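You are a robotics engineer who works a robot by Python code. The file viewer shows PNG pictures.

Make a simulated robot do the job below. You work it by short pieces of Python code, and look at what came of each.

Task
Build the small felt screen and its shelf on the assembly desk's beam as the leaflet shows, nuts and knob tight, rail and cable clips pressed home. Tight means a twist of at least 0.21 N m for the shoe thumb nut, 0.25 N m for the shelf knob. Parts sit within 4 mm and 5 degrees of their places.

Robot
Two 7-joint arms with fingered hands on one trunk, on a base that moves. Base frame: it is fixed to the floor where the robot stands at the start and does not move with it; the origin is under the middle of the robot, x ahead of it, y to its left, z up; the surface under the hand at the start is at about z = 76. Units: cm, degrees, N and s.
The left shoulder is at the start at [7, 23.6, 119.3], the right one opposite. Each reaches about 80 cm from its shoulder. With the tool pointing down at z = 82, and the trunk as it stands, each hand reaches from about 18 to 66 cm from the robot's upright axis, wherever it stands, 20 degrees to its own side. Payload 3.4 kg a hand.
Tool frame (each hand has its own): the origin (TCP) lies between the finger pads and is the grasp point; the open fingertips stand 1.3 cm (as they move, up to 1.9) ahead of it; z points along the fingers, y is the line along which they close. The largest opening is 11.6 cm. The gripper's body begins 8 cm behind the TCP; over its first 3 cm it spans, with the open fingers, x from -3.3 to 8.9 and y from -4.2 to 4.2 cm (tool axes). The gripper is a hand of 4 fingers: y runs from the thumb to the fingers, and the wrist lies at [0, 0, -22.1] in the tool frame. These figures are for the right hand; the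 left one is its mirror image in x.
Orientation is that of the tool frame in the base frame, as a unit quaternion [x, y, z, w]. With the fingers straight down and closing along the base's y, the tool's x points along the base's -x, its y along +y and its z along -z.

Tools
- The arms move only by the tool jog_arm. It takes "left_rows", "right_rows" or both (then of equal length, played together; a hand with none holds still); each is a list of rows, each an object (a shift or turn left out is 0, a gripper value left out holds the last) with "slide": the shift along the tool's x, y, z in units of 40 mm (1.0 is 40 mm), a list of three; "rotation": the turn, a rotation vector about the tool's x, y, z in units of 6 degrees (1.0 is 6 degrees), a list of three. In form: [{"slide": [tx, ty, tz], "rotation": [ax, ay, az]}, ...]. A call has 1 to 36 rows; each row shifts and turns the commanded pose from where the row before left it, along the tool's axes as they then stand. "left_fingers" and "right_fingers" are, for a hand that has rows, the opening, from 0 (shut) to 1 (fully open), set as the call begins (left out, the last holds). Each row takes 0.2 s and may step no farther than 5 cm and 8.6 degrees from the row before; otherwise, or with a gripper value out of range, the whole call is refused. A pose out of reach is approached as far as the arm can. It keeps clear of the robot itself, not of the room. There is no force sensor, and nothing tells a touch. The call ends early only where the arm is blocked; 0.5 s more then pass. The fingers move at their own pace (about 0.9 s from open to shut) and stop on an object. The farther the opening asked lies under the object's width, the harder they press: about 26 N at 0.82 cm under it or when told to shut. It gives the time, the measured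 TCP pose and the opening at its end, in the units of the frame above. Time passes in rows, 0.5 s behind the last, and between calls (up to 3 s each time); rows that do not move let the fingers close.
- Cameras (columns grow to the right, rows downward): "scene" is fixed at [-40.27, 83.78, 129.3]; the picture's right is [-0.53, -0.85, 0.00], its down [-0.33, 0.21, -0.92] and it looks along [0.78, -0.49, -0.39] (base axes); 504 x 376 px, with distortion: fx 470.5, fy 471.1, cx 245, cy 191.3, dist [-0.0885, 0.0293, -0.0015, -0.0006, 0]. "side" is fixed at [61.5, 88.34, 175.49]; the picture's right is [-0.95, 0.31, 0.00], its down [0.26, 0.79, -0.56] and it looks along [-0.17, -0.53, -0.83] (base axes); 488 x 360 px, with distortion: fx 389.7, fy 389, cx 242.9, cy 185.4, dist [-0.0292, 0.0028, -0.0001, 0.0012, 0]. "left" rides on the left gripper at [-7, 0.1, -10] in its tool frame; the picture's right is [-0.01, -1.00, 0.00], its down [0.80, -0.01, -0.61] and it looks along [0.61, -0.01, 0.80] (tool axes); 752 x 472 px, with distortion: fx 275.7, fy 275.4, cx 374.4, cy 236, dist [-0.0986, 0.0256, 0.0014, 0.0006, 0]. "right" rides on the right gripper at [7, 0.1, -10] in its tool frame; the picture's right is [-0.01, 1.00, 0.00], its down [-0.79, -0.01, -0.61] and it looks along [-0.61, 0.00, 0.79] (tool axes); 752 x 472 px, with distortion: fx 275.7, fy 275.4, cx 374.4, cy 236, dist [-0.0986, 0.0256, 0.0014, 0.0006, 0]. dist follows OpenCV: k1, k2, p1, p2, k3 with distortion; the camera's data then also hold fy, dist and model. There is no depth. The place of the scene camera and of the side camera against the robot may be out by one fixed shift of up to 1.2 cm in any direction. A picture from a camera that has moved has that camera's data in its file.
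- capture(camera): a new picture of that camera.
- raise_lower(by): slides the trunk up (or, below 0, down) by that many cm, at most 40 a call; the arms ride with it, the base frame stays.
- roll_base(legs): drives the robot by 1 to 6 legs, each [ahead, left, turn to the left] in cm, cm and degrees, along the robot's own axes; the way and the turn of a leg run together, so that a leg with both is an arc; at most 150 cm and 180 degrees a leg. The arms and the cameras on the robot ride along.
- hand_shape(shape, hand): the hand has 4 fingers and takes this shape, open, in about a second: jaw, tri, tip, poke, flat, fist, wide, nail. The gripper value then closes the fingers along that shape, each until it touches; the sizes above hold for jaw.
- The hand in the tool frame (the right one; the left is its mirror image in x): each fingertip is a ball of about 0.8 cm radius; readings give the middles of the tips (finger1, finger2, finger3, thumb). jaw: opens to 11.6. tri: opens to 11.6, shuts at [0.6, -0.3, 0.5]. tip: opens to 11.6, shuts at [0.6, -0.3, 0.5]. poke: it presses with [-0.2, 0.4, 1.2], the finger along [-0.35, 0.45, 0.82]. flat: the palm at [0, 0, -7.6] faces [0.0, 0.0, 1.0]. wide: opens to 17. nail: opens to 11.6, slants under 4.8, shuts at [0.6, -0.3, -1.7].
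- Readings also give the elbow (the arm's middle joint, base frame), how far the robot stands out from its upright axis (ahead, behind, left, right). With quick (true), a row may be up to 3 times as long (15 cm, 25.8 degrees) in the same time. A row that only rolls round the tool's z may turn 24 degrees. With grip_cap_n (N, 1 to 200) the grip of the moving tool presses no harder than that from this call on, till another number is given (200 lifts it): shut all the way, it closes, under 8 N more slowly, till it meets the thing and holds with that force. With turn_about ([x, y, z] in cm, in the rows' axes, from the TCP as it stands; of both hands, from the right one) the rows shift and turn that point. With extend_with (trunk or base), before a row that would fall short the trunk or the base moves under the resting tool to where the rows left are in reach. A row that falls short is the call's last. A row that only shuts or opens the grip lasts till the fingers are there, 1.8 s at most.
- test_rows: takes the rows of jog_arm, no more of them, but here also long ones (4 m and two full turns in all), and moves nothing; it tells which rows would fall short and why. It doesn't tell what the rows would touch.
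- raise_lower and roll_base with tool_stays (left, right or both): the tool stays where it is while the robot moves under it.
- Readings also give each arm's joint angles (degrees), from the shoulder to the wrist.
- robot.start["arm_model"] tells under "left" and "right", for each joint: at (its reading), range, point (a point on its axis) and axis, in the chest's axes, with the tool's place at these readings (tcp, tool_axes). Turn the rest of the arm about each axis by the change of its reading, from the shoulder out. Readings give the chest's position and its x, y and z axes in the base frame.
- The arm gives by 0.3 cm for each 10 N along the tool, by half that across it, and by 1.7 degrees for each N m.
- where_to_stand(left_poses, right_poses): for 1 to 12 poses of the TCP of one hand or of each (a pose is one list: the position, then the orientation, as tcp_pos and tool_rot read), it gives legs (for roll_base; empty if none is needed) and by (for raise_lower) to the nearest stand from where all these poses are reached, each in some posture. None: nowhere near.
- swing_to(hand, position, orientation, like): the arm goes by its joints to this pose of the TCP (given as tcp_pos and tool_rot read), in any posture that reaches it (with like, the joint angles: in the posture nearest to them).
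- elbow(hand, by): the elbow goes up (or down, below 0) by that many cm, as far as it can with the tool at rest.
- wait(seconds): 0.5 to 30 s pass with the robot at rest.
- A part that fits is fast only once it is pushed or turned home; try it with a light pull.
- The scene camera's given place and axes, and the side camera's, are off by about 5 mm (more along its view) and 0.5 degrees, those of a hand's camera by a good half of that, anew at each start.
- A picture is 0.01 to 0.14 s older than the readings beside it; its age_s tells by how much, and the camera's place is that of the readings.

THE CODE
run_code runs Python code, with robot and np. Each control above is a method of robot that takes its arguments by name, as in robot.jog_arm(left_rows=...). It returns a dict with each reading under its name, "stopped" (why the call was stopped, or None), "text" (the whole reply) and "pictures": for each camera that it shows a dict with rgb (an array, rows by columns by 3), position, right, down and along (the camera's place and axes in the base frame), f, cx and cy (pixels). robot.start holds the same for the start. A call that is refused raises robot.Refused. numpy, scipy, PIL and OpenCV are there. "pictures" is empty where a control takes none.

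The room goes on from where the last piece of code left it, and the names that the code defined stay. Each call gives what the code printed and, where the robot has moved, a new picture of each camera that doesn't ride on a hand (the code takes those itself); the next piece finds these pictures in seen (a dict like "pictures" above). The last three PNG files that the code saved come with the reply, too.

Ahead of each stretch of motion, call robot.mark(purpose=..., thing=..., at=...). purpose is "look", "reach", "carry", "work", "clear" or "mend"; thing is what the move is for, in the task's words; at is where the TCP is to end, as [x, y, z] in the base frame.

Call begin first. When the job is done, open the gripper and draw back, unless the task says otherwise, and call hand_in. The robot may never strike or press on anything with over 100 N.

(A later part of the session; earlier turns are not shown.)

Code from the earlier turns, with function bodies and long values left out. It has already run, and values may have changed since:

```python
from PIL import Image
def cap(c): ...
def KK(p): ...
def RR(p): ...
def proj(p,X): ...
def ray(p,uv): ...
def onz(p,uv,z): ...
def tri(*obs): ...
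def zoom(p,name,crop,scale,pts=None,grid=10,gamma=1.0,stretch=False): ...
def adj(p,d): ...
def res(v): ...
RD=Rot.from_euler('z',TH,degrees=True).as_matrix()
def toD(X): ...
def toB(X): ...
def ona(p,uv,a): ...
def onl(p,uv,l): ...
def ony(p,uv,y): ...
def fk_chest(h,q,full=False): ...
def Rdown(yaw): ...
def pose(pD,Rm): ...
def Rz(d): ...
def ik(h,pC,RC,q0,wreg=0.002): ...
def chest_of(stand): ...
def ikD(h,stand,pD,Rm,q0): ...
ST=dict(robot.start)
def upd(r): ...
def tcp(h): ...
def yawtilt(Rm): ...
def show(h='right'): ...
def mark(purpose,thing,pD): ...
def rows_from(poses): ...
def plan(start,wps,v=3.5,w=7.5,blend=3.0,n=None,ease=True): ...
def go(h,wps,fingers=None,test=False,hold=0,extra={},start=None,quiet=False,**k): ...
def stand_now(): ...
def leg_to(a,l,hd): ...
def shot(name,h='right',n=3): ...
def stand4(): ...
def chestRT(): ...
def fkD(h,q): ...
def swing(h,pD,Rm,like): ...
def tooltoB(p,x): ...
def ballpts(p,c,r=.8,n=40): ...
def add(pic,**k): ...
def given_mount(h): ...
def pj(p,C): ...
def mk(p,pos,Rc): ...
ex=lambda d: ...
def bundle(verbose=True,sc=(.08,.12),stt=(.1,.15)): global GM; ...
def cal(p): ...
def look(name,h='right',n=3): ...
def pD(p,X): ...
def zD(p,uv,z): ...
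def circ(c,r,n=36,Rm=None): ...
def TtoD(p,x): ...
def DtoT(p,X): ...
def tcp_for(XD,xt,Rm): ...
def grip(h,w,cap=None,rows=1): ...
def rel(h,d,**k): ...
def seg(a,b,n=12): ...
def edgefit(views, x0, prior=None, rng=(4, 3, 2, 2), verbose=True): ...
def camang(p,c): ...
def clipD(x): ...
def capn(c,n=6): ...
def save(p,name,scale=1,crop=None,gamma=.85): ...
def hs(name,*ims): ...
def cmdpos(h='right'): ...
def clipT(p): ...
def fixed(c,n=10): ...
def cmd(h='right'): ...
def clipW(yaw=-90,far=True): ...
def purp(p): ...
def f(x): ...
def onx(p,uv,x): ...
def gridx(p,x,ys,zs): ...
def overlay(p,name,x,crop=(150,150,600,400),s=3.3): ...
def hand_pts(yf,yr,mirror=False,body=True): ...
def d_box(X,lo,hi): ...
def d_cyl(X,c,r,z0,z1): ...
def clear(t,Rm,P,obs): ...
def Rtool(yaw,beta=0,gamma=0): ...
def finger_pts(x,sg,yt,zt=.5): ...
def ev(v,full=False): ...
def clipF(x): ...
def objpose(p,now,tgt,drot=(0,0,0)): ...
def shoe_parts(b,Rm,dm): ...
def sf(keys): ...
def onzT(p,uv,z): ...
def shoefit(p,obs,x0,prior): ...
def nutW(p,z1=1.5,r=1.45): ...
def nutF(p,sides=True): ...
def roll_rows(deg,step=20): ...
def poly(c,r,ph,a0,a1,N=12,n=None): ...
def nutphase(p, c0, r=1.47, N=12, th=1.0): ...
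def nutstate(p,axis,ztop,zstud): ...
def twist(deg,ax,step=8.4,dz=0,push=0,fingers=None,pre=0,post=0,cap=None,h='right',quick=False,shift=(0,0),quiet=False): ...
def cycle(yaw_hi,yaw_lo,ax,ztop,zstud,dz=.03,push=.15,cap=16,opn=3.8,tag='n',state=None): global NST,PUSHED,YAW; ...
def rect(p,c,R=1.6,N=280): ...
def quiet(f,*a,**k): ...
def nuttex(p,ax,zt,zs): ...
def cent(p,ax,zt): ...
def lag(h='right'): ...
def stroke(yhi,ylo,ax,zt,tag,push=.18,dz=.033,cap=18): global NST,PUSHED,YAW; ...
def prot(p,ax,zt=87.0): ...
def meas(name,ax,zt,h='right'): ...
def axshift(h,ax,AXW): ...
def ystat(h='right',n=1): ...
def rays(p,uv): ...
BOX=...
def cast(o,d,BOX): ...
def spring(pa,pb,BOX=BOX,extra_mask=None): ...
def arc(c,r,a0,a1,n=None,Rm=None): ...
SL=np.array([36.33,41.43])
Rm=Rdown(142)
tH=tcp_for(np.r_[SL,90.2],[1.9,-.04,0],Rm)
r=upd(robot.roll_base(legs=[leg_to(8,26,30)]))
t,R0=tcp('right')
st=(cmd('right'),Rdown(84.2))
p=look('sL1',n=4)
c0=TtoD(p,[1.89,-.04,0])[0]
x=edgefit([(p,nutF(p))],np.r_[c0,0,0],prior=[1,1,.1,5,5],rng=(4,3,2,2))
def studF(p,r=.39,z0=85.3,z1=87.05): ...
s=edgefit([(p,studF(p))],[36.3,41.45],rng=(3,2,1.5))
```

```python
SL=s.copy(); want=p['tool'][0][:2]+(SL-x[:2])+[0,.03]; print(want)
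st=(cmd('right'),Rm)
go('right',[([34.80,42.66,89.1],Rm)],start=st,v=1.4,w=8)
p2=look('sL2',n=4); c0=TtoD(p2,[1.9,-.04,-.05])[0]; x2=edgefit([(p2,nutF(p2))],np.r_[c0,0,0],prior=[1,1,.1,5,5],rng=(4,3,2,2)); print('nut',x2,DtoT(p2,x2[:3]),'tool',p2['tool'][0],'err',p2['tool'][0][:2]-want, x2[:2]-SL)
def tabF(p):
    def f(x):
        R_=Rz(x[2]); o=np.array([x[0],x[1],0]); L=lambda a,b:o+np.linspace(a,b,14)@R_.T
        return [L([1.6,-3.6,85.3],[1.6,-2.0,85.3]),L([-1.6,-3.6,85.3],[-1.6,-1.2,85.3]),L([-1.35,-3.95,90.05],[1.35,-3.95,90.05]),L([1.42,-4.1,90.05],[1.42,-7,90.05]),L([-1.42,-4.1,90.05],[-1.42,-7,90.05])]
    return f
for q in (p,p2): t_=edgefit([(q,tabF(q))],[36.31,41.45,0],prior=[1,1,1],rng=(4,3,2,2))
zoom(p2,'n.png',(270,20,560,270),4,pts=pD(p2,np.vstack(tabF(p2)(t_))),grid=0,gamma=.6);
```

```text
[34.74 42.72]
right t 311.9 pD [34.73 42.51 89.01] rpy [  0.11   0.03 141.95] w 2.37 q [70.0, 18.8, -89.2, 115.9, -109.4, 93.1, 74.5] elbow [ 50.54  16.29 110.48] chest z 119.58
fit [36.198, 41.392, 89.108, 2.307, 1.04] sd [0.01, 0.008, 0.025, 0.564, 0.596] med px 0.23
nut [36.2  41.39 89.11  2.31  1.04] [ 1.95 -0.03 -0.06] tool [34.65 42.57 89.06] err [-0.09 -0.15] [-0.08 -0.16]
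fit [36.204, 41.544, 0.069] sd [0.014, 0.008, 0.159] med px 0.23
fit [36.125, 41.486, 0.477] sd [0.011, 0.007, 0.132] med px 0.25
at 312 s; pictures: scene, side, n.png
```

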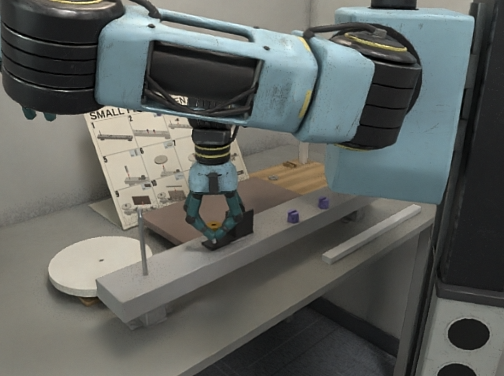

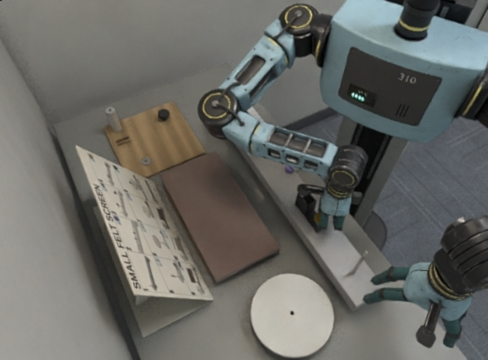

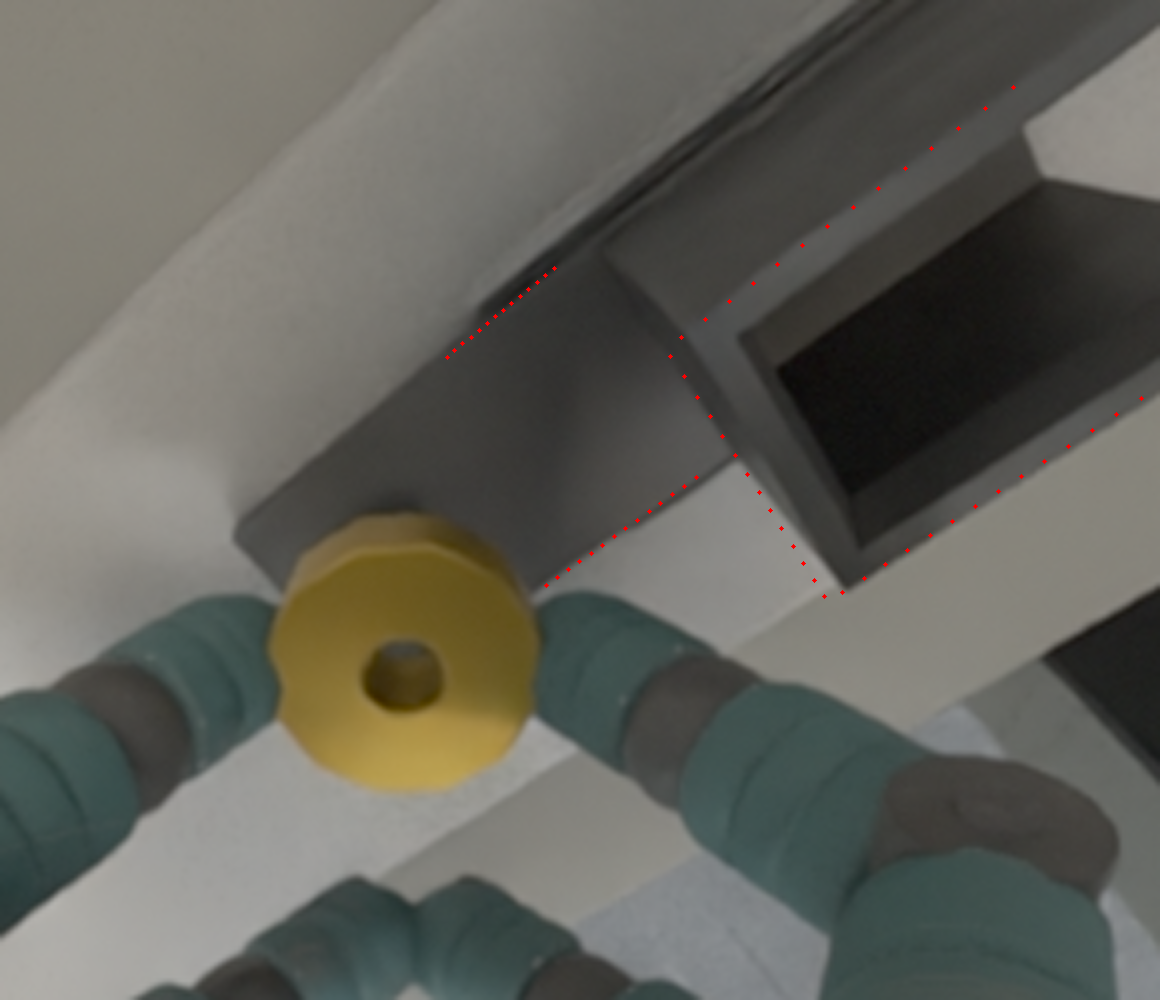

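```python
def tabF(p):
    def f(x):
        R_=Rz(x[2]); o=np.array([x[0],x[1],0]); L=lambda a,b:o+np.linspace(a,b,14)@R_.T
        return [L([1.6,-1.8,85.3],[1.6,1.5,85.3]),L([-1.6,-3.6,85.3],[-1.6,-1.2,85.3]),L([1.5,1.8,85.3],[.6,1.8,85.3])]
    return f
T2=[edgefit([(q,tabF(q))],[36.25,41.5,0],prior=[1,1,.3],rng=(4,3,2,2)) for q in (p,p2)]
print(zD(p,[336,127],85.3),zD(p2,[329.0,154.3],85.3))
hs('n.png',*[zoom(q,None,(310,70,440,190),5,pts=pD(q,np.vstack(tabF(q)(t_))),grid=0,gamma=.6) for q,t_ in zip((p,p2),T2)])
```

```text
fit [36.3, 41.517, -2.96] sd [0.01, 0.01, 0.366] med px 0.24
fit [36.225, 41.411, -3.136] sd [0.01, 0.009, 0.331] med px 0.26
[37.79 43.2  85.3 ] [37.67 43.08 85.3 ]
at 312 s; pictures: n.png
```

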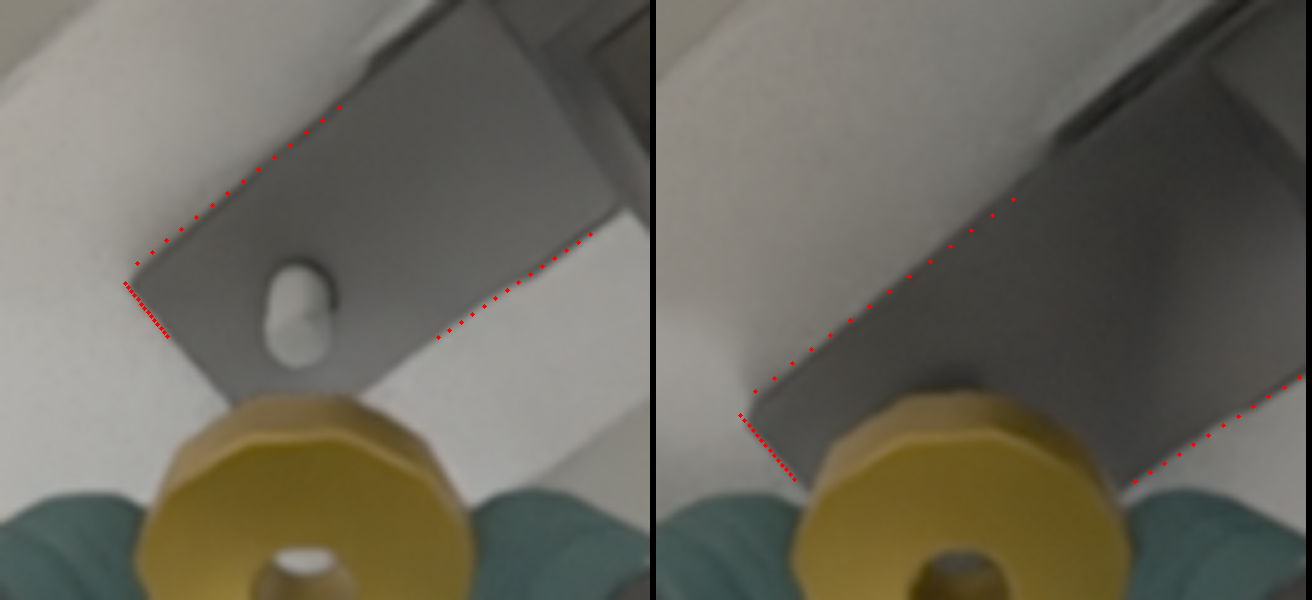

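```python
c=cmd('right'); print(c)
go('right',[(c+[0,.04,-1.05],Rm)],start=(c,Rm),v=.5); ystat()
t=tcp('right')[0]; c=cmd('right')
if t[2]-c[2]<.2:
    go('right',[(np.r_[c[:2],87.2],Rm)],start=(c,Rm),v=.5); ystat()
AX=[36.22,41.47]
p3=look('m0',n=3); nutstate(p3,AX,87.3,87.15); print(cmd('right'),p3['tool'][0])
zoom(p3,'n.png',(300,120,450,270),5,grid=0,gamma=.6);
```

```text
[34.78 42.63 89.15]
right t 313.1 pD [34.94 42.59 88.16] rpy [  0.14  -0.08 141.95] w 2.37 q [69.3, 18.8, -90.2, 115.2, -110.6, 92.1, 74.1] elbow [ 50.49  16.38 110.  ] chest z 119.58
  lag -0.05 defl(tool) [ 0.16 -0.04 -0.12] w 2.37 [[1.89, 1.89, 0.48], [-1.89, 0.63, -0.08], [-1.85, -0.54, -0.02], [1.92, -2.02, 0.4]]
right t 314.1 pD [34.8  42.62 87.35] rpy [  0.     0.   141.95] w 2.34 q [68.7, 18.7, -90.9, 114.6, -111.5, 91.4, 73.9] elbow [ 50.33  16.37 109.95] chest z 119.59
  lag -0.05 defl(tool) [ 0.    0.03 -0.1 ] w 2.34 [[1.89, 1.89, 0.48], [-1.89, 0.63, -0.08], [-1.85, -0.54, -0.02], [1.86, -1.87, 0.42]]
nut [36.27 41.57 87.3 ] tool [ 1.89 -0.01 -0.01] stud-nut px [-0.12 -1.23] phase 9.2 amp 0.015 phase-in-hand 17.2 yaw 141.95
[34.82 42.65 87.25] [34.78 42.73 87.29]
at 314 s; pictures: scene, side, n.png
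```

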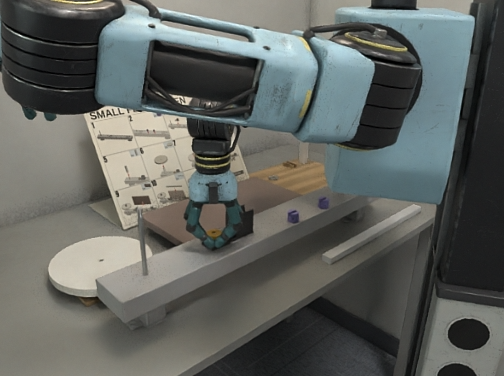

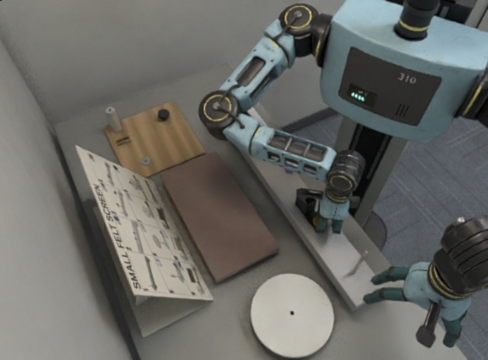

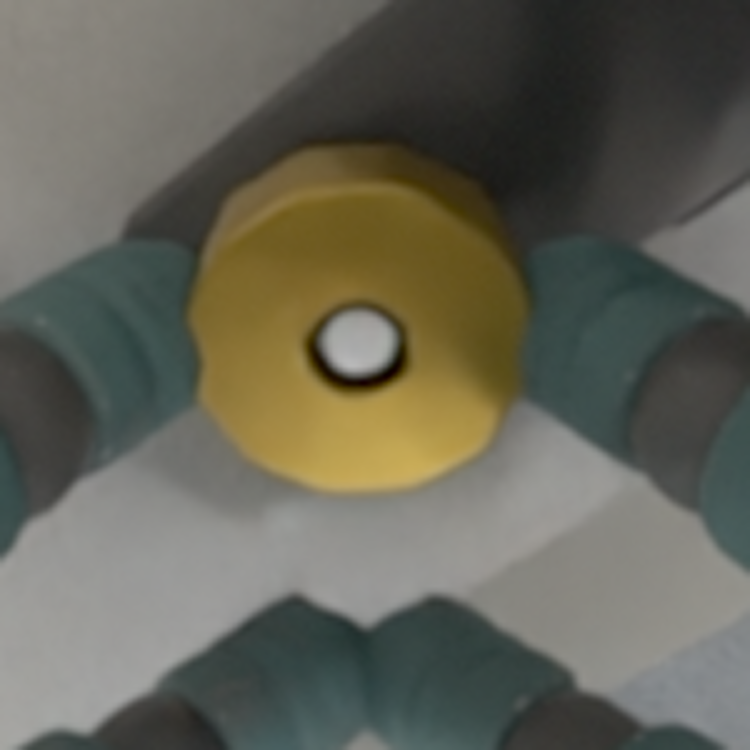

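```python
def twrows(deg,ax,step=8.4,dz=0,push=0,shift=(0,0)):
    n=int(np.ceil(abs(deg)/step+.8)); w=np.ones(n)
    if n>=3: w[0]=w[-1]=.6
    w/=w.sum(); rows=[]; ax=np.array([ax[0],ax[1],0.]); acc=0
    for i,f in enumerate(w):
        Q=Rz(deg*f); s=ax-Q@ax+[0,0,dz*f+(push if i==0 else 0)]+Rz(-acc)@np.array([shift[0],shift[1],0])*f; acc+=deg*f
        rows.append({'slide':list(map(float,s/4)),'rotation':[0,0,float(deg*f/6)]})
    return rows
txt=robot.test_rows(right_rows=twrows(102,[1.9,0]))['text']; print(txt); print(ST["right joints allow a turn about the tool's z of"])
AX=[36.28,41.52]
if txt.startswith('every'):
    mark('work','thumb nut (left shoe)',[37.76,42.75,87.1])
    twist(102,[1.9,0],dz=.03,push=.1,quiet=True); YAW=40; PUSHED=.1; NST=1; ystat(); show('right')
    pb,_,_=meas('m1b',AX,87.25)
    zoom(pb,'n.png',(300,120,450,270),5,grid=0,gamma=.6);
```

```text
every row is in reach
right fingertips at the last pose, as now bent (base frame): [[26.3, 48.8, 86.8], [29.7, 51.0, 87.3], [30.6, 50.2, 87.3], [29.2, 46.4, 86.8]]
[110.0, -250.0]
  lag 0.11 defl(tool) [-0.    0.11 -0.09] w 2.34 [[1.89, 1.89, 0.48], [-1.89, 0.63, -0.08], [-1.85, -0.54, -0.02], [1.86, -1.87, 0.42]]
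right t 317.5 pD [37.72 42.76 87.24] rpy [-0.11  0.31 40.11] w 2.34 q [56.8, 20.3, -78.5, 112.0, -119.3, 100.2, 165.7] elbow [ 48.58  14.42 105.43] chest z 119.68
m1b phase 26.0 prot 10.29 stud in tool [1.92 0.04 0.09]
at 317 s; pictures: scene, side, n.png
```

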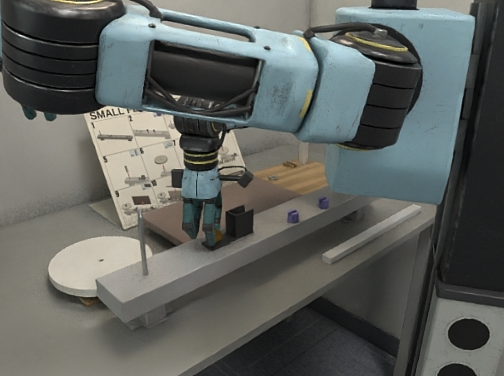

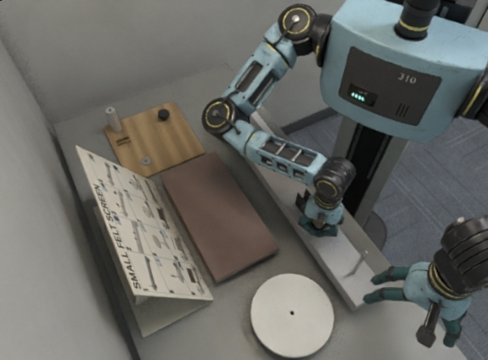

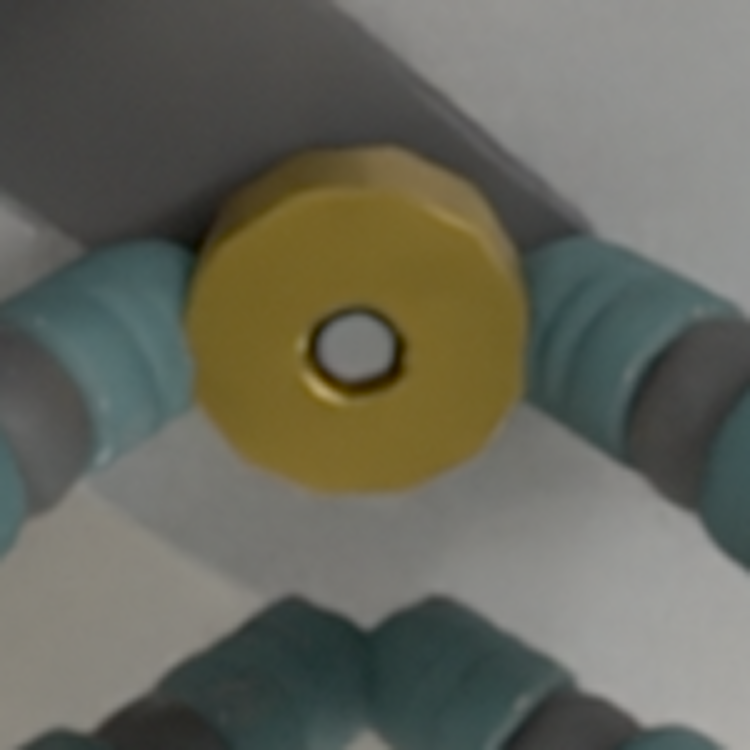

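```python
AXC=[36.31,41.49]
def run(n,yhi,ylo,tag,zfun,ax=(1.9,0),step=13):
    global YAW,NST,PUSHED
    for i in range(n):
        c=cmd('right'); sh=axshift('right',ax,AXC); sh=sh*.8 if np.linalg.norm(sh)>.11 else (0,0)
        dz=c[2]-zfun(NST); dz=dz if abs(dz)>.07 else 0
        twist(-(yhi-YAW),ax,step=15,quick=True,fingers=3.8,pre=2,cap=200,dz=dz,shift=sh,quiet=True); YAW=yhi
        pa=look('%s%da'%(tag,NST),n=2); x,ph,_=quiet(nutstate,pa,AX,max(86.85,87.28-.03*NST),87.15); pr=prot(pa,AX)
        twist(yhi-ylo,ax,step=step,quick=True,dz=.02 if c[2]>87.12 else 0,fingers=1.8,pre=3,cap=16,quiet=True); YAW=ylo; NST+=1
        t,Rm=tcp('right'); d=(RD.T@Rm).T@(t-cmd('right'))
        print(NST,'before: phase %.1f prot %.2f'%(ph,pr),'nut in tool',DtoT(pa,x),'| after: t',ST['time_s'],'z %.2f lag %.2f'%(t[2],lag()),'defl',d,'tips',ST['right_fingertips'][0],ST['right_fingertips'][3])
        if abs(d[0])>.35 or lag()>.6: break
    return pa
pa=run(5,142,40,'m',lambda k:max(87.07,87.25-.025*k))
pb=look('mb',n=2); hs('n.png',*[zoom(q,None,(310,120,440,260),4,grid=0,gamma=.7) for q in (pa,pb)])
```

```text
2 before: phase 27.4 prot 9.40 nut in tool [ 1.74 -0.06 -0.16] | after: t 324.4 z 87.24 lag 0.47 defl [-0.08 -0.01 -0.08] tips [1.86, 1.93, 0.57] [1.78, -2.08, 0.54]
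3 before: phase 17.3 prot 9.39 nut in tool [ 1.88  0.   -0.05] | after: t 331.3 z 87.04 lag 0.11 defl [-0.05 -0.05  0.11] tips [1.85, 1.91, 0.45] [1.79, -2.02, 0.38]
4 before: phase 10.0 prot 9.97 nut in tool [ 1.87 -0.   -0.05] | after: t 338.3 z 87.19 lag 0.36 defl [-0.09 -0.07 -0.05] tips [1.89, 1.97, 0.39] [1.78, -1.94, 0.54]
5 before: phase 2.5 prot 10.16 nut in tool [1.87 0.12 0.01] | after: t 345.2 z 87.07 lag -0.05 defl [-0.09 -0.01  0.08] tips [1.86, 1.93, 0.6] [1.8, -2.03, 0.37]
6 before: phase 20.0 prot 10.66 nut in tool [ 1.96  0.02 -0.07] | after: t 352.4 z 87.06 lag 0.11 defl [-0.09 -0.09  0.04] tips [1.81, 1.93, 0.54] [1.82, -1.99, 0.45]
at 352 s; pictures: scene, side, n.png
```

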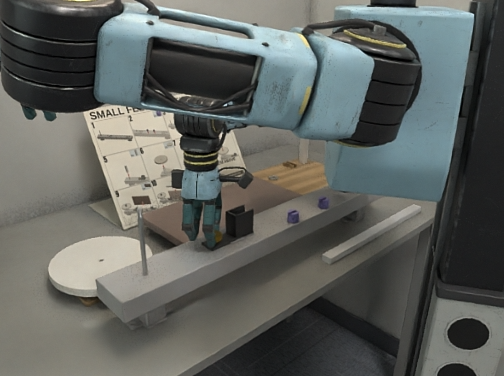

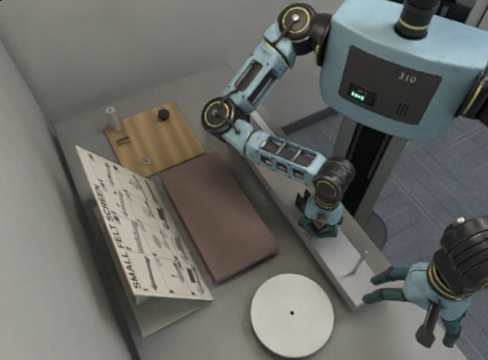

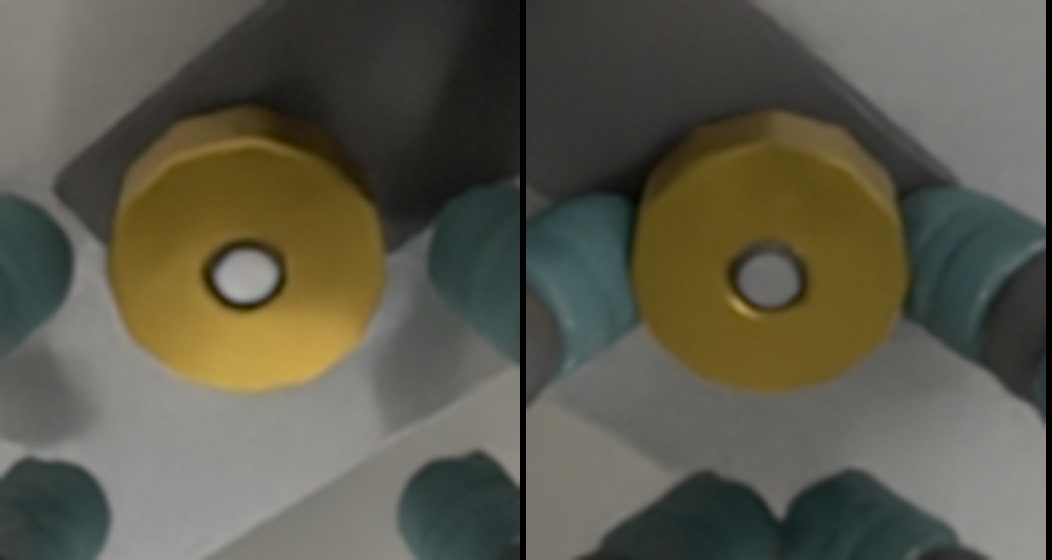

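```python
pa=run(7,142,40,'m',lambda k:87.07)
pb=look('mb',n=2); hs('n.png',*[zoom(q,None,(310,120,440,260),4,grid=0,gamma=.7) for q in (pa,pb)])
```

```text
7 before: phase 9.9 prot 11.48 nut in tool [ 2.03 -0.02 -0.03] | after: t 359.4 z 86.98 lag -0.15 defl [-0.26 -0.09  0.15] tips [1.89, 1.79, 0.37] [1.74, -1.97, 0.51]
8 before: phase 29.8 prot 11.52 nut in tool [1.87 0.06 0.03] | after: t 366.3 z 87.07 lag 0.47 defl [ 0.07 -0.03  0.07] tips [1.95, 1.83, 0.54] [2.0, -1.98, 0.5]
9 before: phase 22.3 prot 11.42 nut in tool [1.83 0.02 0.03] | after: t 373.3 z 87.00 lag 0.11 defl [ 0.02 -0.02  0.1 ] tips [1.85, 2.04, 0.48] [1.93, -1.92, 0.52]
10 before: phase 14.2 prot 11.81 nut in tool [1.91 0.08 0.01] | after: t 380.4 z 87.00 lag 0.11 defl [-0.09 -0.21  0.11] tips [1.89, 2.05, 0.55] [1.85, -1.88, 0.54]
11 before: phase 29.1 prot 12.25 nut in tool [1.87 0.05 0.05] | after: t 387.5 z 87.04 lag 0.36 defl [ 0.07 -0.08  0.06] tips [1.97, 1.86, 0.49] [1.8, -2.0, 0.44]
12 before: phase 19.7 prot 12.39 nut in tool [1.84 0.   0.07] | after: t 394.6 z 86.95 lag 0.36 defl [0.01 0.02 0.16] tips [1.94, 2.01, 0.42] [1.87, -2.0, 0.43]
13 before: phase 10.8 prot 12.53 nut in tool [1.95 0.1  0.22] | after: t 401.1 z 87.09 lag 0.31 defl [-0.29 -0.17 -0.01] tips [1.91, 2.05, 0.47] [1.81, -1.99, 0.52]
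at 401 s; pictures: scene, side, n.png
```

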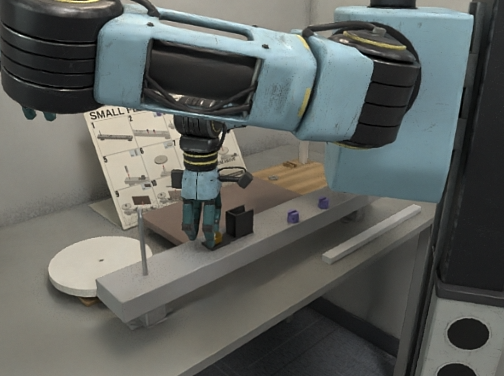

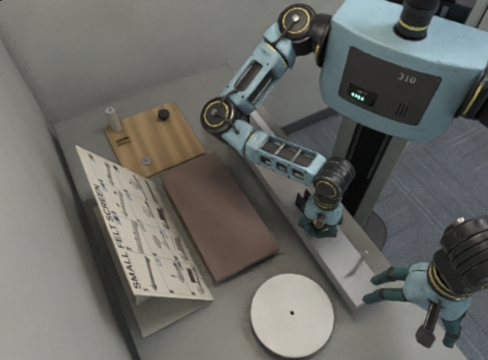

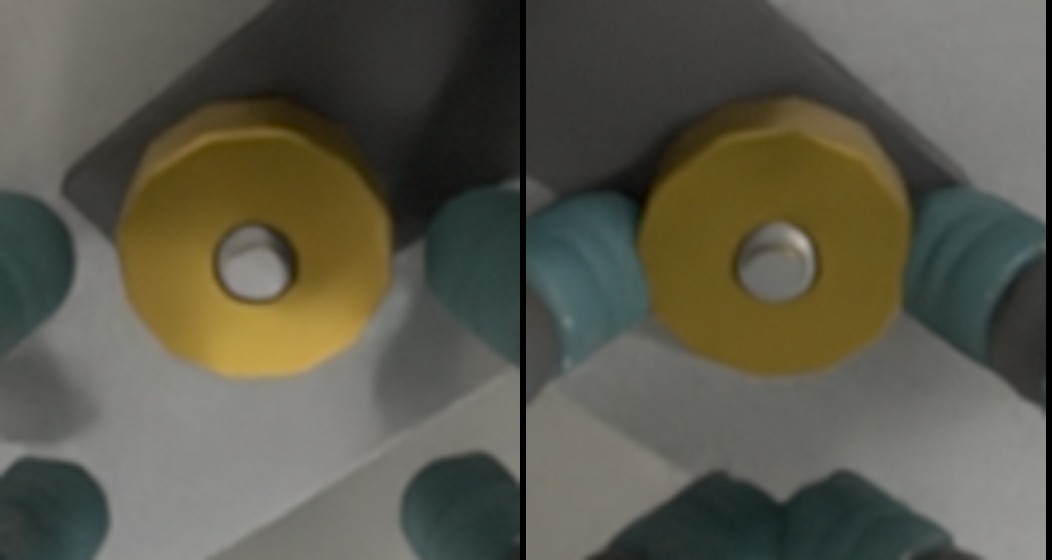

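```python
pa=run(1,142,40,'m',lambda k:87.07)
pb,_,_=meas('mb',AX,86.85); hs('n.png',*[zoom(q,None,(310,120,440,260),4,grid=0,gamma=.7) for q in (pa,pb)])
```

```text
14 before: phase 1.6 prot 13.20 nut in tool [ 2.08  0.03 -0.06] | after: t 408.1 z 86.86 lag 0.11 defl [-0.15 -0.08  0.26] tips [1.94, 2.01, 0.54] [1.81, -2.0, 0.52]
mb phase 20.5 prot 15.08 stud in tool [ 2.06  0.02 -0.21]
at 408 s; pictures: scene, side, n.png
```

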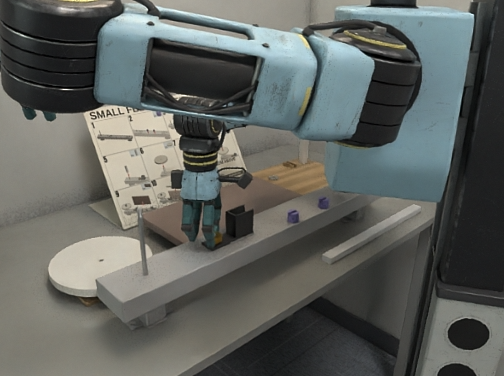

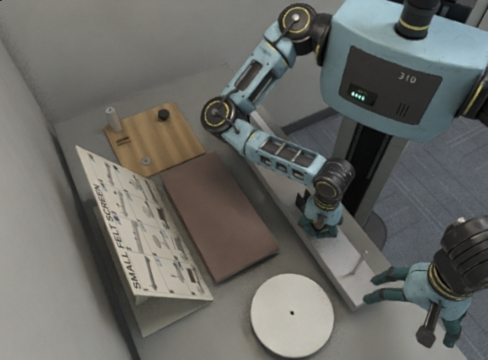

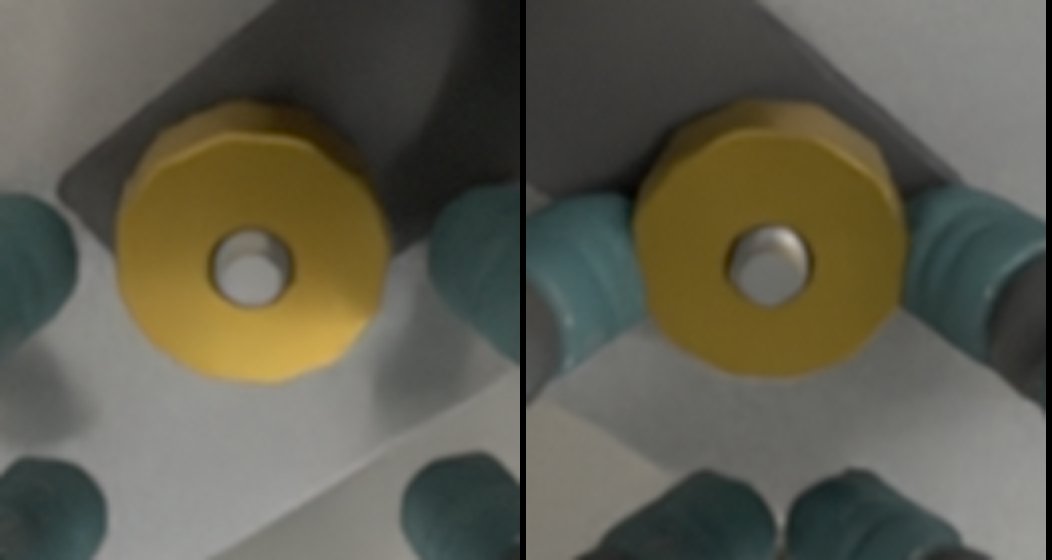

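```python
def until_stall(nmax):
    for i in range(nmax):
        pa=run(1,142,40,'m',lambda k:87.1); pha=quiet(nutstate,pa,AX,86.85,87.15)[1]
        pb,phb,_=meas('mb',AX,86.85); slip=(phb-pha+102+8)%30-8; print('   slip mod 30: %.1f'%slip)
        if abs(slip)>6.5 or abs(DtoT(pb,[AX[0],AX[1],87.15])[0]-1.9)>.35: break
    hs('n.png',*[zoom(q,None,(310,120,440,260),4,grid=0,gamma=.7) for q in (pa,pb)])
until_stall(3)
```

```text
15 before: phase 17.3 prot 12.99 nut in tool [1.94 0.03 0.14] | after: t 414.9 z 86.95 lag 0.98 defl [-0.01  0.    0.15] tips [1.93, 1.88, 0.4] [1.86, -2.02, 0.38]
mb phase 18.7 prot 15.24 stud in tool [ 1.99 -0.04 -0.14]
   slip mod 30: 13.4
at 415 s; pictures: scene, side, n.png
```

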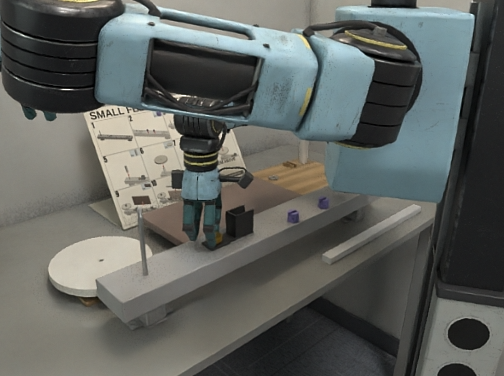

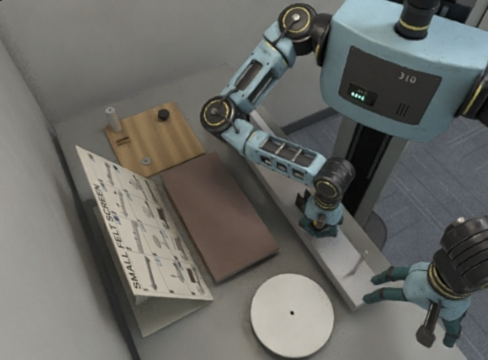

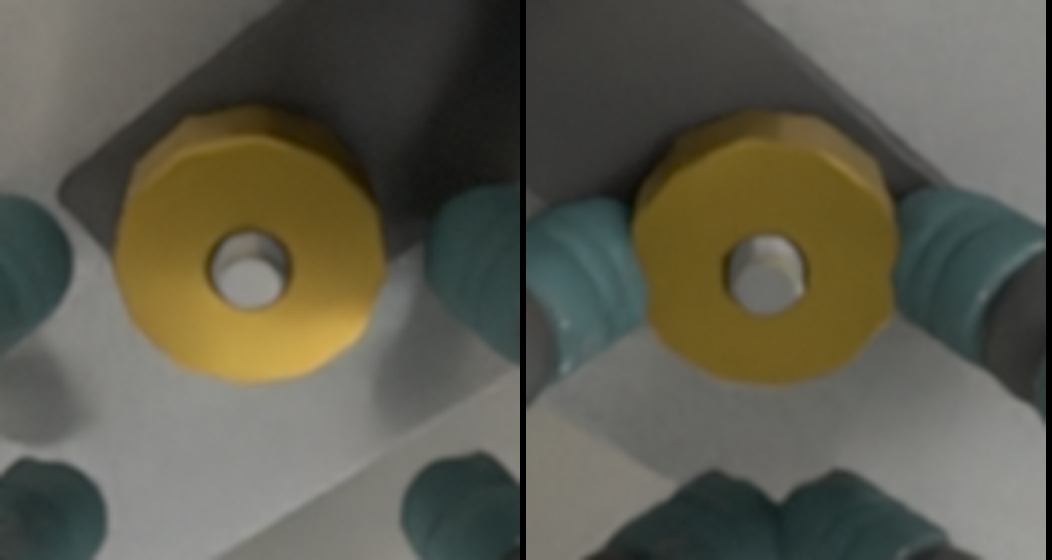

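```python
p2=look('mc',n=5)
grip('right',3.8,cap=200,rows=2); ystat()
p3,_,_=meas('md',AX,86.85)
BOX[3]=([34.9,33,84.75],[37.75,37.4,90.05]); BOX.append(([43.3,46.4,78],[63.3,66.4,79.8]))
np.set_printoptions(precision=3); x=spring(p2,p3); np.set_printoptions(precision=2)
print('twist N m ~',x[5]/1.7+(-x[1]/.015)*.019)
Image.fromarray(np.clip(p3['rgb'],0,255).astype(np.uint8)).save('a.png')
```

```text
t 416.4 width 3.75 [[1.87, 2.7, 0.42], [-1.95, 2.63, 0.51], [-1.87, -2.76, 0.44], [1.82, -2.71, 0.46]]
  lag 0.72 defl(tool) [-0.07  0.09  0.13] w 3.75 [[1.87, 2.7, 0.42], [-1.95, 2.63, 0.51], [-1.87, -2.76, 0.44], [1.82, -2.71, 0.46]]
md phase 18.9 prot 15.31 stud in tool [ 1.94 -0.16 -0.17]
50576 shift(tool) [0.003, 0.053, 0.026] rot(tool) [-0.023, -0.016, 0.524] sd [0.001, 0.002, 0.004, 0.004, 0.004, 0.004]
twist N m ~ 0.2408372192073463
at 416 s; pictures: scene, side, a.png
```

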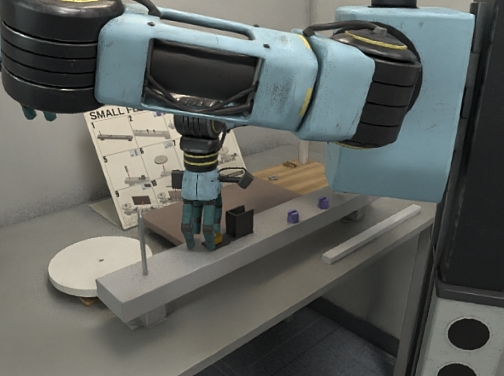

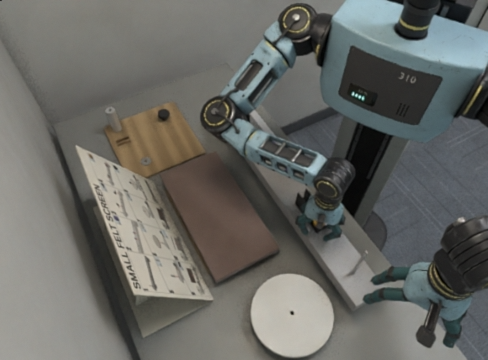

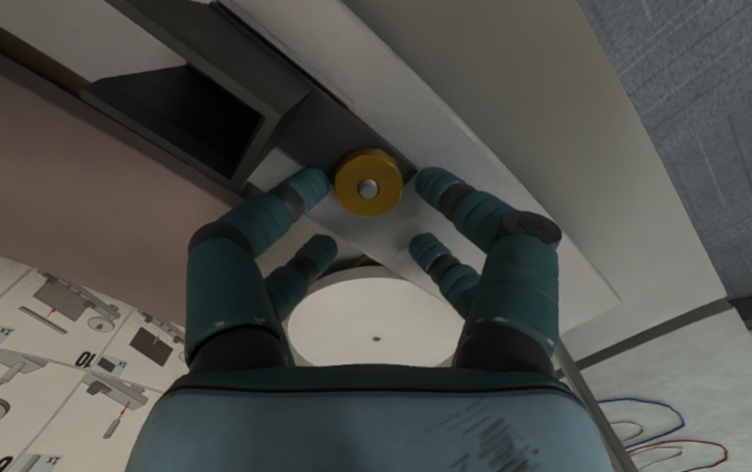

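```python
mark('work','thumb nut (left shoe)',[36.31,41.49,87.08])
A3=np.r_[AXC,87.12]
wps=[(tcp_for(A3,[1.4,0,0],Rdown(65)),Rdown(65)),(tcp_for(A3,[.6,0,0],Rdown(92)),Rdown(92)),(A3,Rdown(111))]
go('right',wps,start=(cmd('right'),Rdown(40)),v=1.0,w=8,blend=.3); YAW=111
pa,_,_=meas('me',AX,86.85); x=quiet(nutstate,pa,AX,86.85,87.15)[0]; e=DtoT(pa,x); print(e)
if np.hypot(e[0],e[1])<.3:
    grip('right',0,cap=200,rows=4); ystat()
    twist(38,[0,0],step=6,pre=1,quiet=True); YAW=73; ystat()
    p2=look('mf',n=5)
    mark('clear','thumb nut (left shoe)',[36.31,41.49,87.08])
    grip('right',3.8,cap=200,rows=2); ystat()
    p3,_,_=meas('mg',AX,86.85)
    np.set_printoptions(precision=3); x=spring(p2,p3); np.set_printoptions(precision=2); print('twist N m ~',x[5]/1.7)
    hs('n.png',*[zoom(p,None,(290,130,460,300),3.5,grid=0,gamma=.7) for p in (pa,p2,p3)])
```

```text
right t 419.1 pD [36.42 41.41 87.13] rpy [  0.2    0.11 111.23] w 3.77 q [66.2, 22.5, -88.8, 115.8, -113.1, 92.4, 101.4] elbow [ 50.29  14.23 109.78] chest z 119.88
me phase 22.3 prot 13.40 stud in tool [-0.06  0.08 -0.07]
[-0.    0.03  0.27]
t 421.9 width 0.14 [[1.91, 0.51, 0.16], [-1.89, 0.76, 0.41], [-1.91, 0.13, 0.11], [2.02, -0.48, 0.29]]
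  lag 0.23 defl(tool) [-0.08 -0.09  0.08] w 0.14 [[1.91, 0.51, 0.16], [-1.89, 0.76, 0.41], [-1.91, 0.13, 0.11], [2.02, -0.48, 0.29]]
  lag 1.08 defl(tool) [ 0.05  0.02 -0.08] w 0.12 [[1.94, 0.26, 0.13], [-1.86, 0.88, 0.36], [-1.9, 0.4, 0.03], [1.86, -0.59, 0.23]]
t 426.0 width 3.86 [[1.88, 2.75, 0.45], [-1.86, 2.69, 0.51], [-1.87, -2.65, 0.45], [1.89, -2.74, 0.44]]
  lag 0.35 defl(tool) [ 0.09  0.03 -0.35] w 3.86 [[1.88, 2.75, 0.45], [-1.86, 2.69, 0.51], [-1.87, -2.65, 0.45], [1.89, -2.74, 0.44]]
mg phase 26.6 prot 12.81 stud in tool [-0.04  0.05  0.22]
57195 shift(tool) [-0.007, -0.063, -0.22] rot(tool) [-0.34, -0.322, 0.988] sd [0.001, 0.001, 0.003, 0.003, 0.005, 0.003]
twist N m ~ 0.5813372686127117
at 426 s; pictures: scene, side, n.png
```

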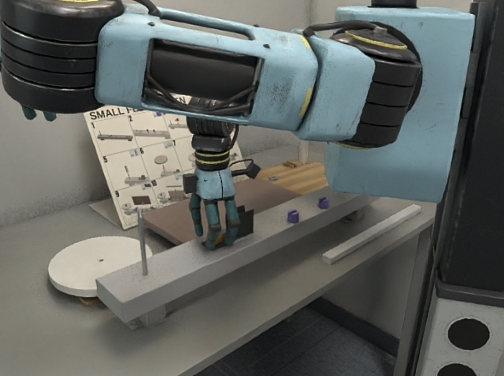

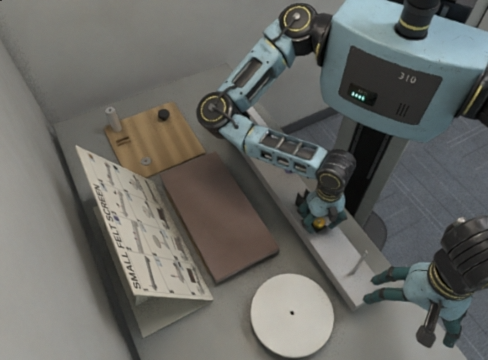

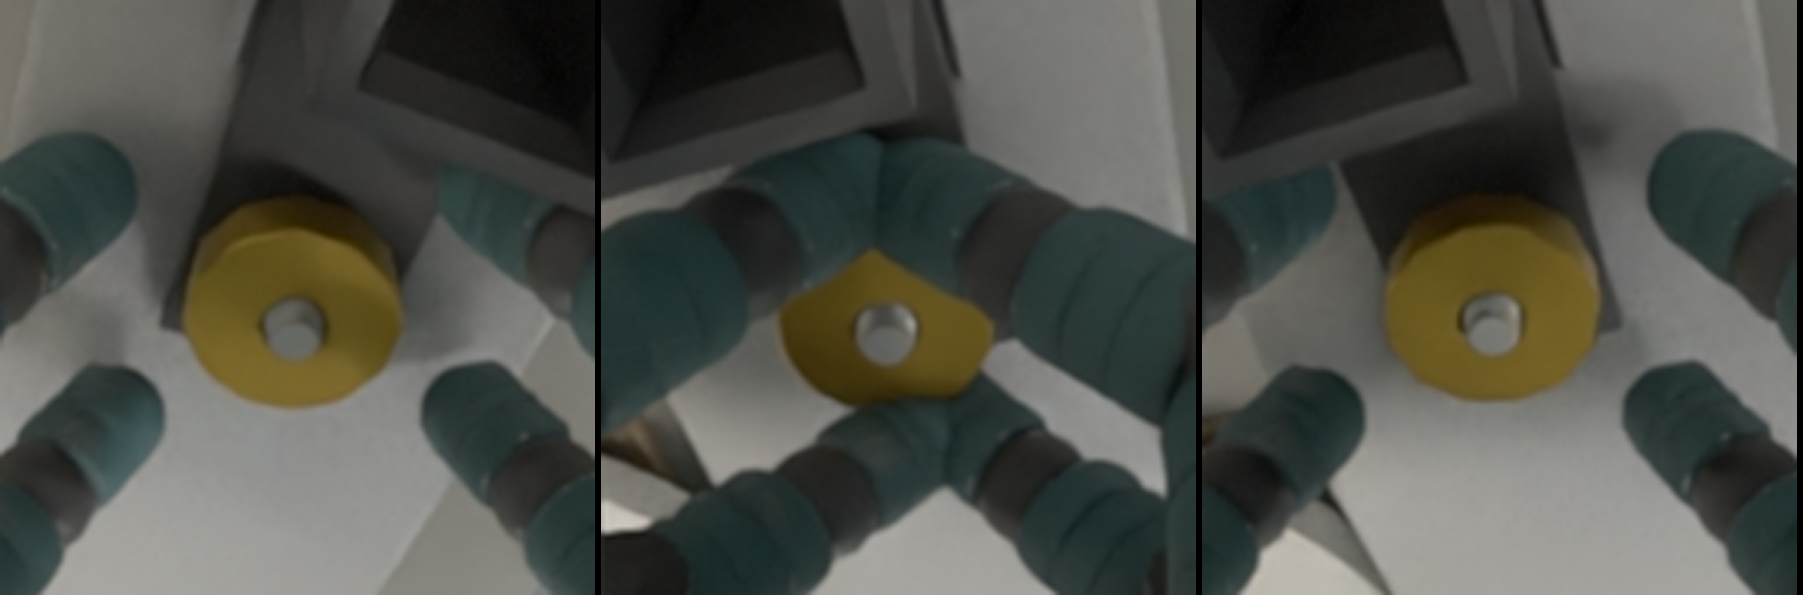

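```python
SV=np.array([70.9,-24.5,85.4]); tS=tcp_for(SV,[1.9,0,0],Rdown(90))
mark('reach','sleeve',tS+[0,0,-.7])
st=(cmd('right'),Rdown(73))
wps=[([36.4,41.8,92.5],Rdown(75)),([41,37,97],Rdown(80)),([62,-10,96],Rdown(90)),(tS+[0,0,6.5],Rdown(90)),(tS+[0,0,3.2],Rdown(90))]
go('right',wps,start=st,v=4.2,w=8,test=True)
go('right',wps,start=st,v=4.2,w=8,fingers=4.4/11.6); YAW=90
p=look('sv1',n=3)
x=edgefit([(p,lambda x:[arc(x[:3],x[3],0,350,40),arc(x[:3],x[4],0,340,14)])],np.r_[SV,1.5,.45],prior=[1,1,.01,.2,.1],rng=(8,5,3,2)); print(DtoT(p,x[:3]),p['tool'][0],cmd('right'))
zoom(p,'n.png',(240,40,520,300),4,pts=pD(p,np.vstack([circ(x[:3],x[3],24),circ([x[0],x[1],76.5],x[3],24)])),grid=0,gamma=.8);
```

```text
every row is in reach
right fingertips at the last pose, as now bent (base frame): [[71.9, -10.8, 88.0], [71.2, -7.0, 88.0], [76.5, -6.0, 88.1], [77.4, -9.7, 88.0]]
right t 432.1 pD [ 71.25 -22.55  88.47] rpy [ 0.02  0.16 90.31] w 4.36 q [57.9, 84.2, -76.6, 40.4, -77.8, 75.6, -16.1] elbow [ 43.48 -11.57 118.02] chest z 120.09
fit [70.814, -24.486, 85.4, 1.499, 0.456] sd [0.005, 0.006, 0.01, 0.004, 0.006] med px 0.13
[1.95 0.48 3.04] [ 71.29 -22.53  88.44] [ 71.29 -22.31  88.53]
at 432 s; pictures: scene, side, n.png
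```

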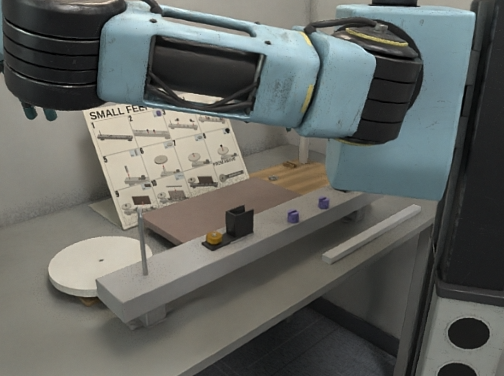

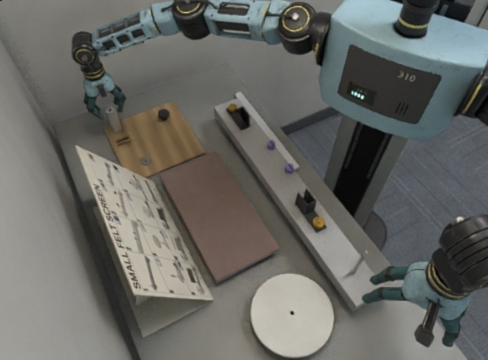

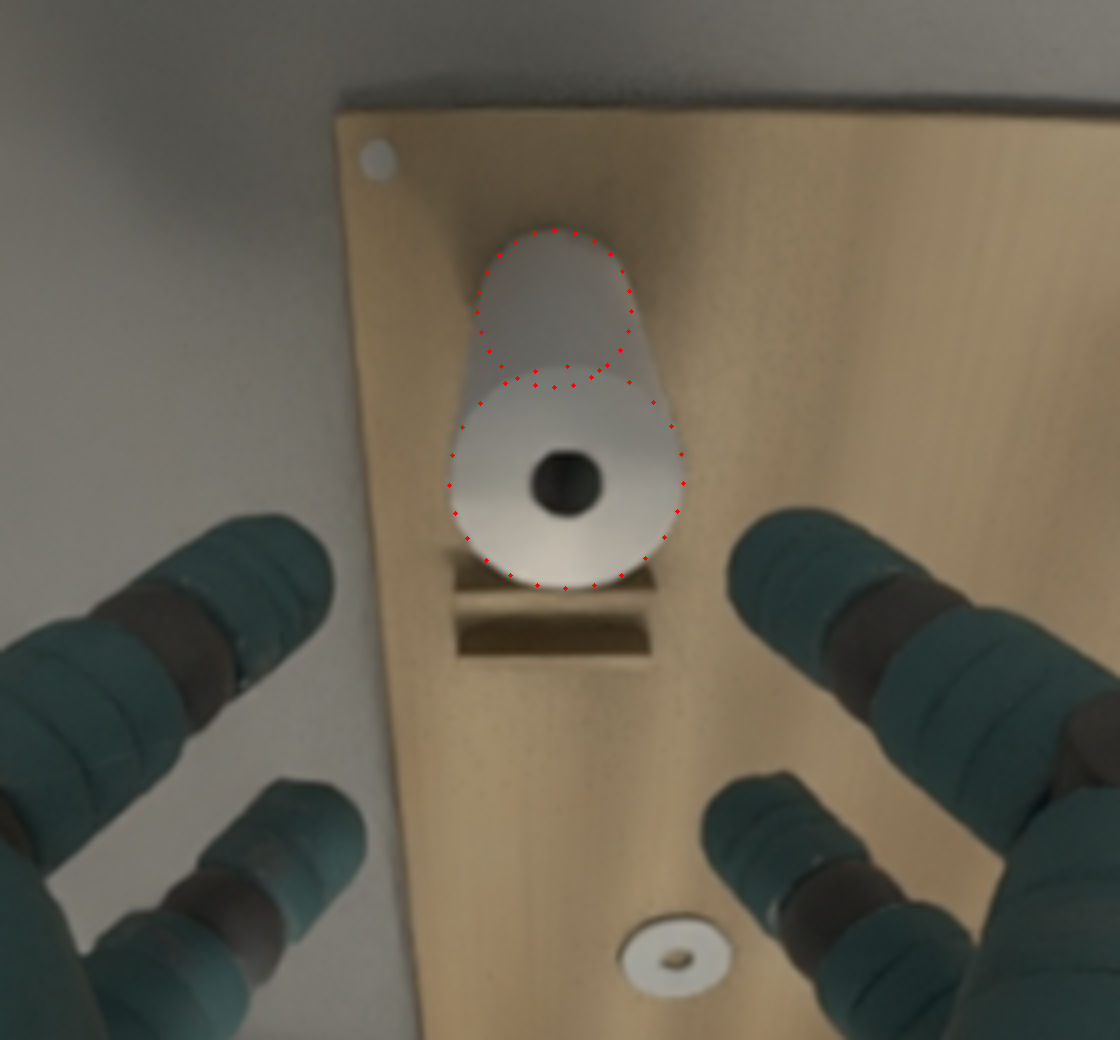

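```python
SV=x[:3].copy(); st=(cmd('right'),Rdown(90.3))
go('right',[([70.83,-22.5,86.6],Rdown(90)),([70.83,-22.5,84.75],Rdown(90))],start=st,v=1.3,w=8)
p=look('sv2',n=2)
x=edgefit([(p,lambda x:[arc(x[:3],1.5,0,350,40),arc(x[:3],.455,0,340,14)])],SV,prior=[1,1,.01],rng=(6,4,3,2)); e=DtoT(p,x[:3]); print(e)
if abs(e[0]-1.9)<.2 and abs(e[1])<.25:
    grip('right',1.9,cap=12,rows=5)
    p1=look('sv3',n=2)
    mark('carry','sleeve',[36.3,58.3,93.05])
    st=(cmd('right'),Rdown(90))
    go('right',[(st[0]+[0,0,4],Rdown(90))],start=st,v=1.5,w=8)
    p2=look('sv4',n=3)
    hs('n.png',*[zoom(q,None,(290,70,460,280),3.5,grid=0,gamma=.8) for q in (p,p1,p2)])
```

```text
right t 433.6 pD [ 70.92 -22.56  84.77] rpy [ 0.25  0.06 90.31] w 4.36 q [52.6, 80.7, -78.1, 36.0, -72.6, 70.9, -18.7] elbow [ 44.33 -10.64 116.21] chest z 120.09
fit [70.834, -24.66, 85.527] sd [0.004, 0.013, 0.023] med px 0.14
[ 1.95  0.07 -0.76]
t 435.1 width 2.36 [[1.96, 2.04, 0.45], [-1.88, 1.14, 0.21], [-1.87, -1.19, 0.19], [1.76, -2.05, 0.5]]
right t 436.8 pD [ 70.87 -22.43  88.7 ] rpy [ 0.25  0.06 90.31] w 2.07 q [56.6, 86.2, -75.8, 43.5, -77.4, 75.4, -14.9] elbow [ 42.84 -12.2  118.17] chest z 120.09
at 437 s; pictures: scene, side, n.png
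```

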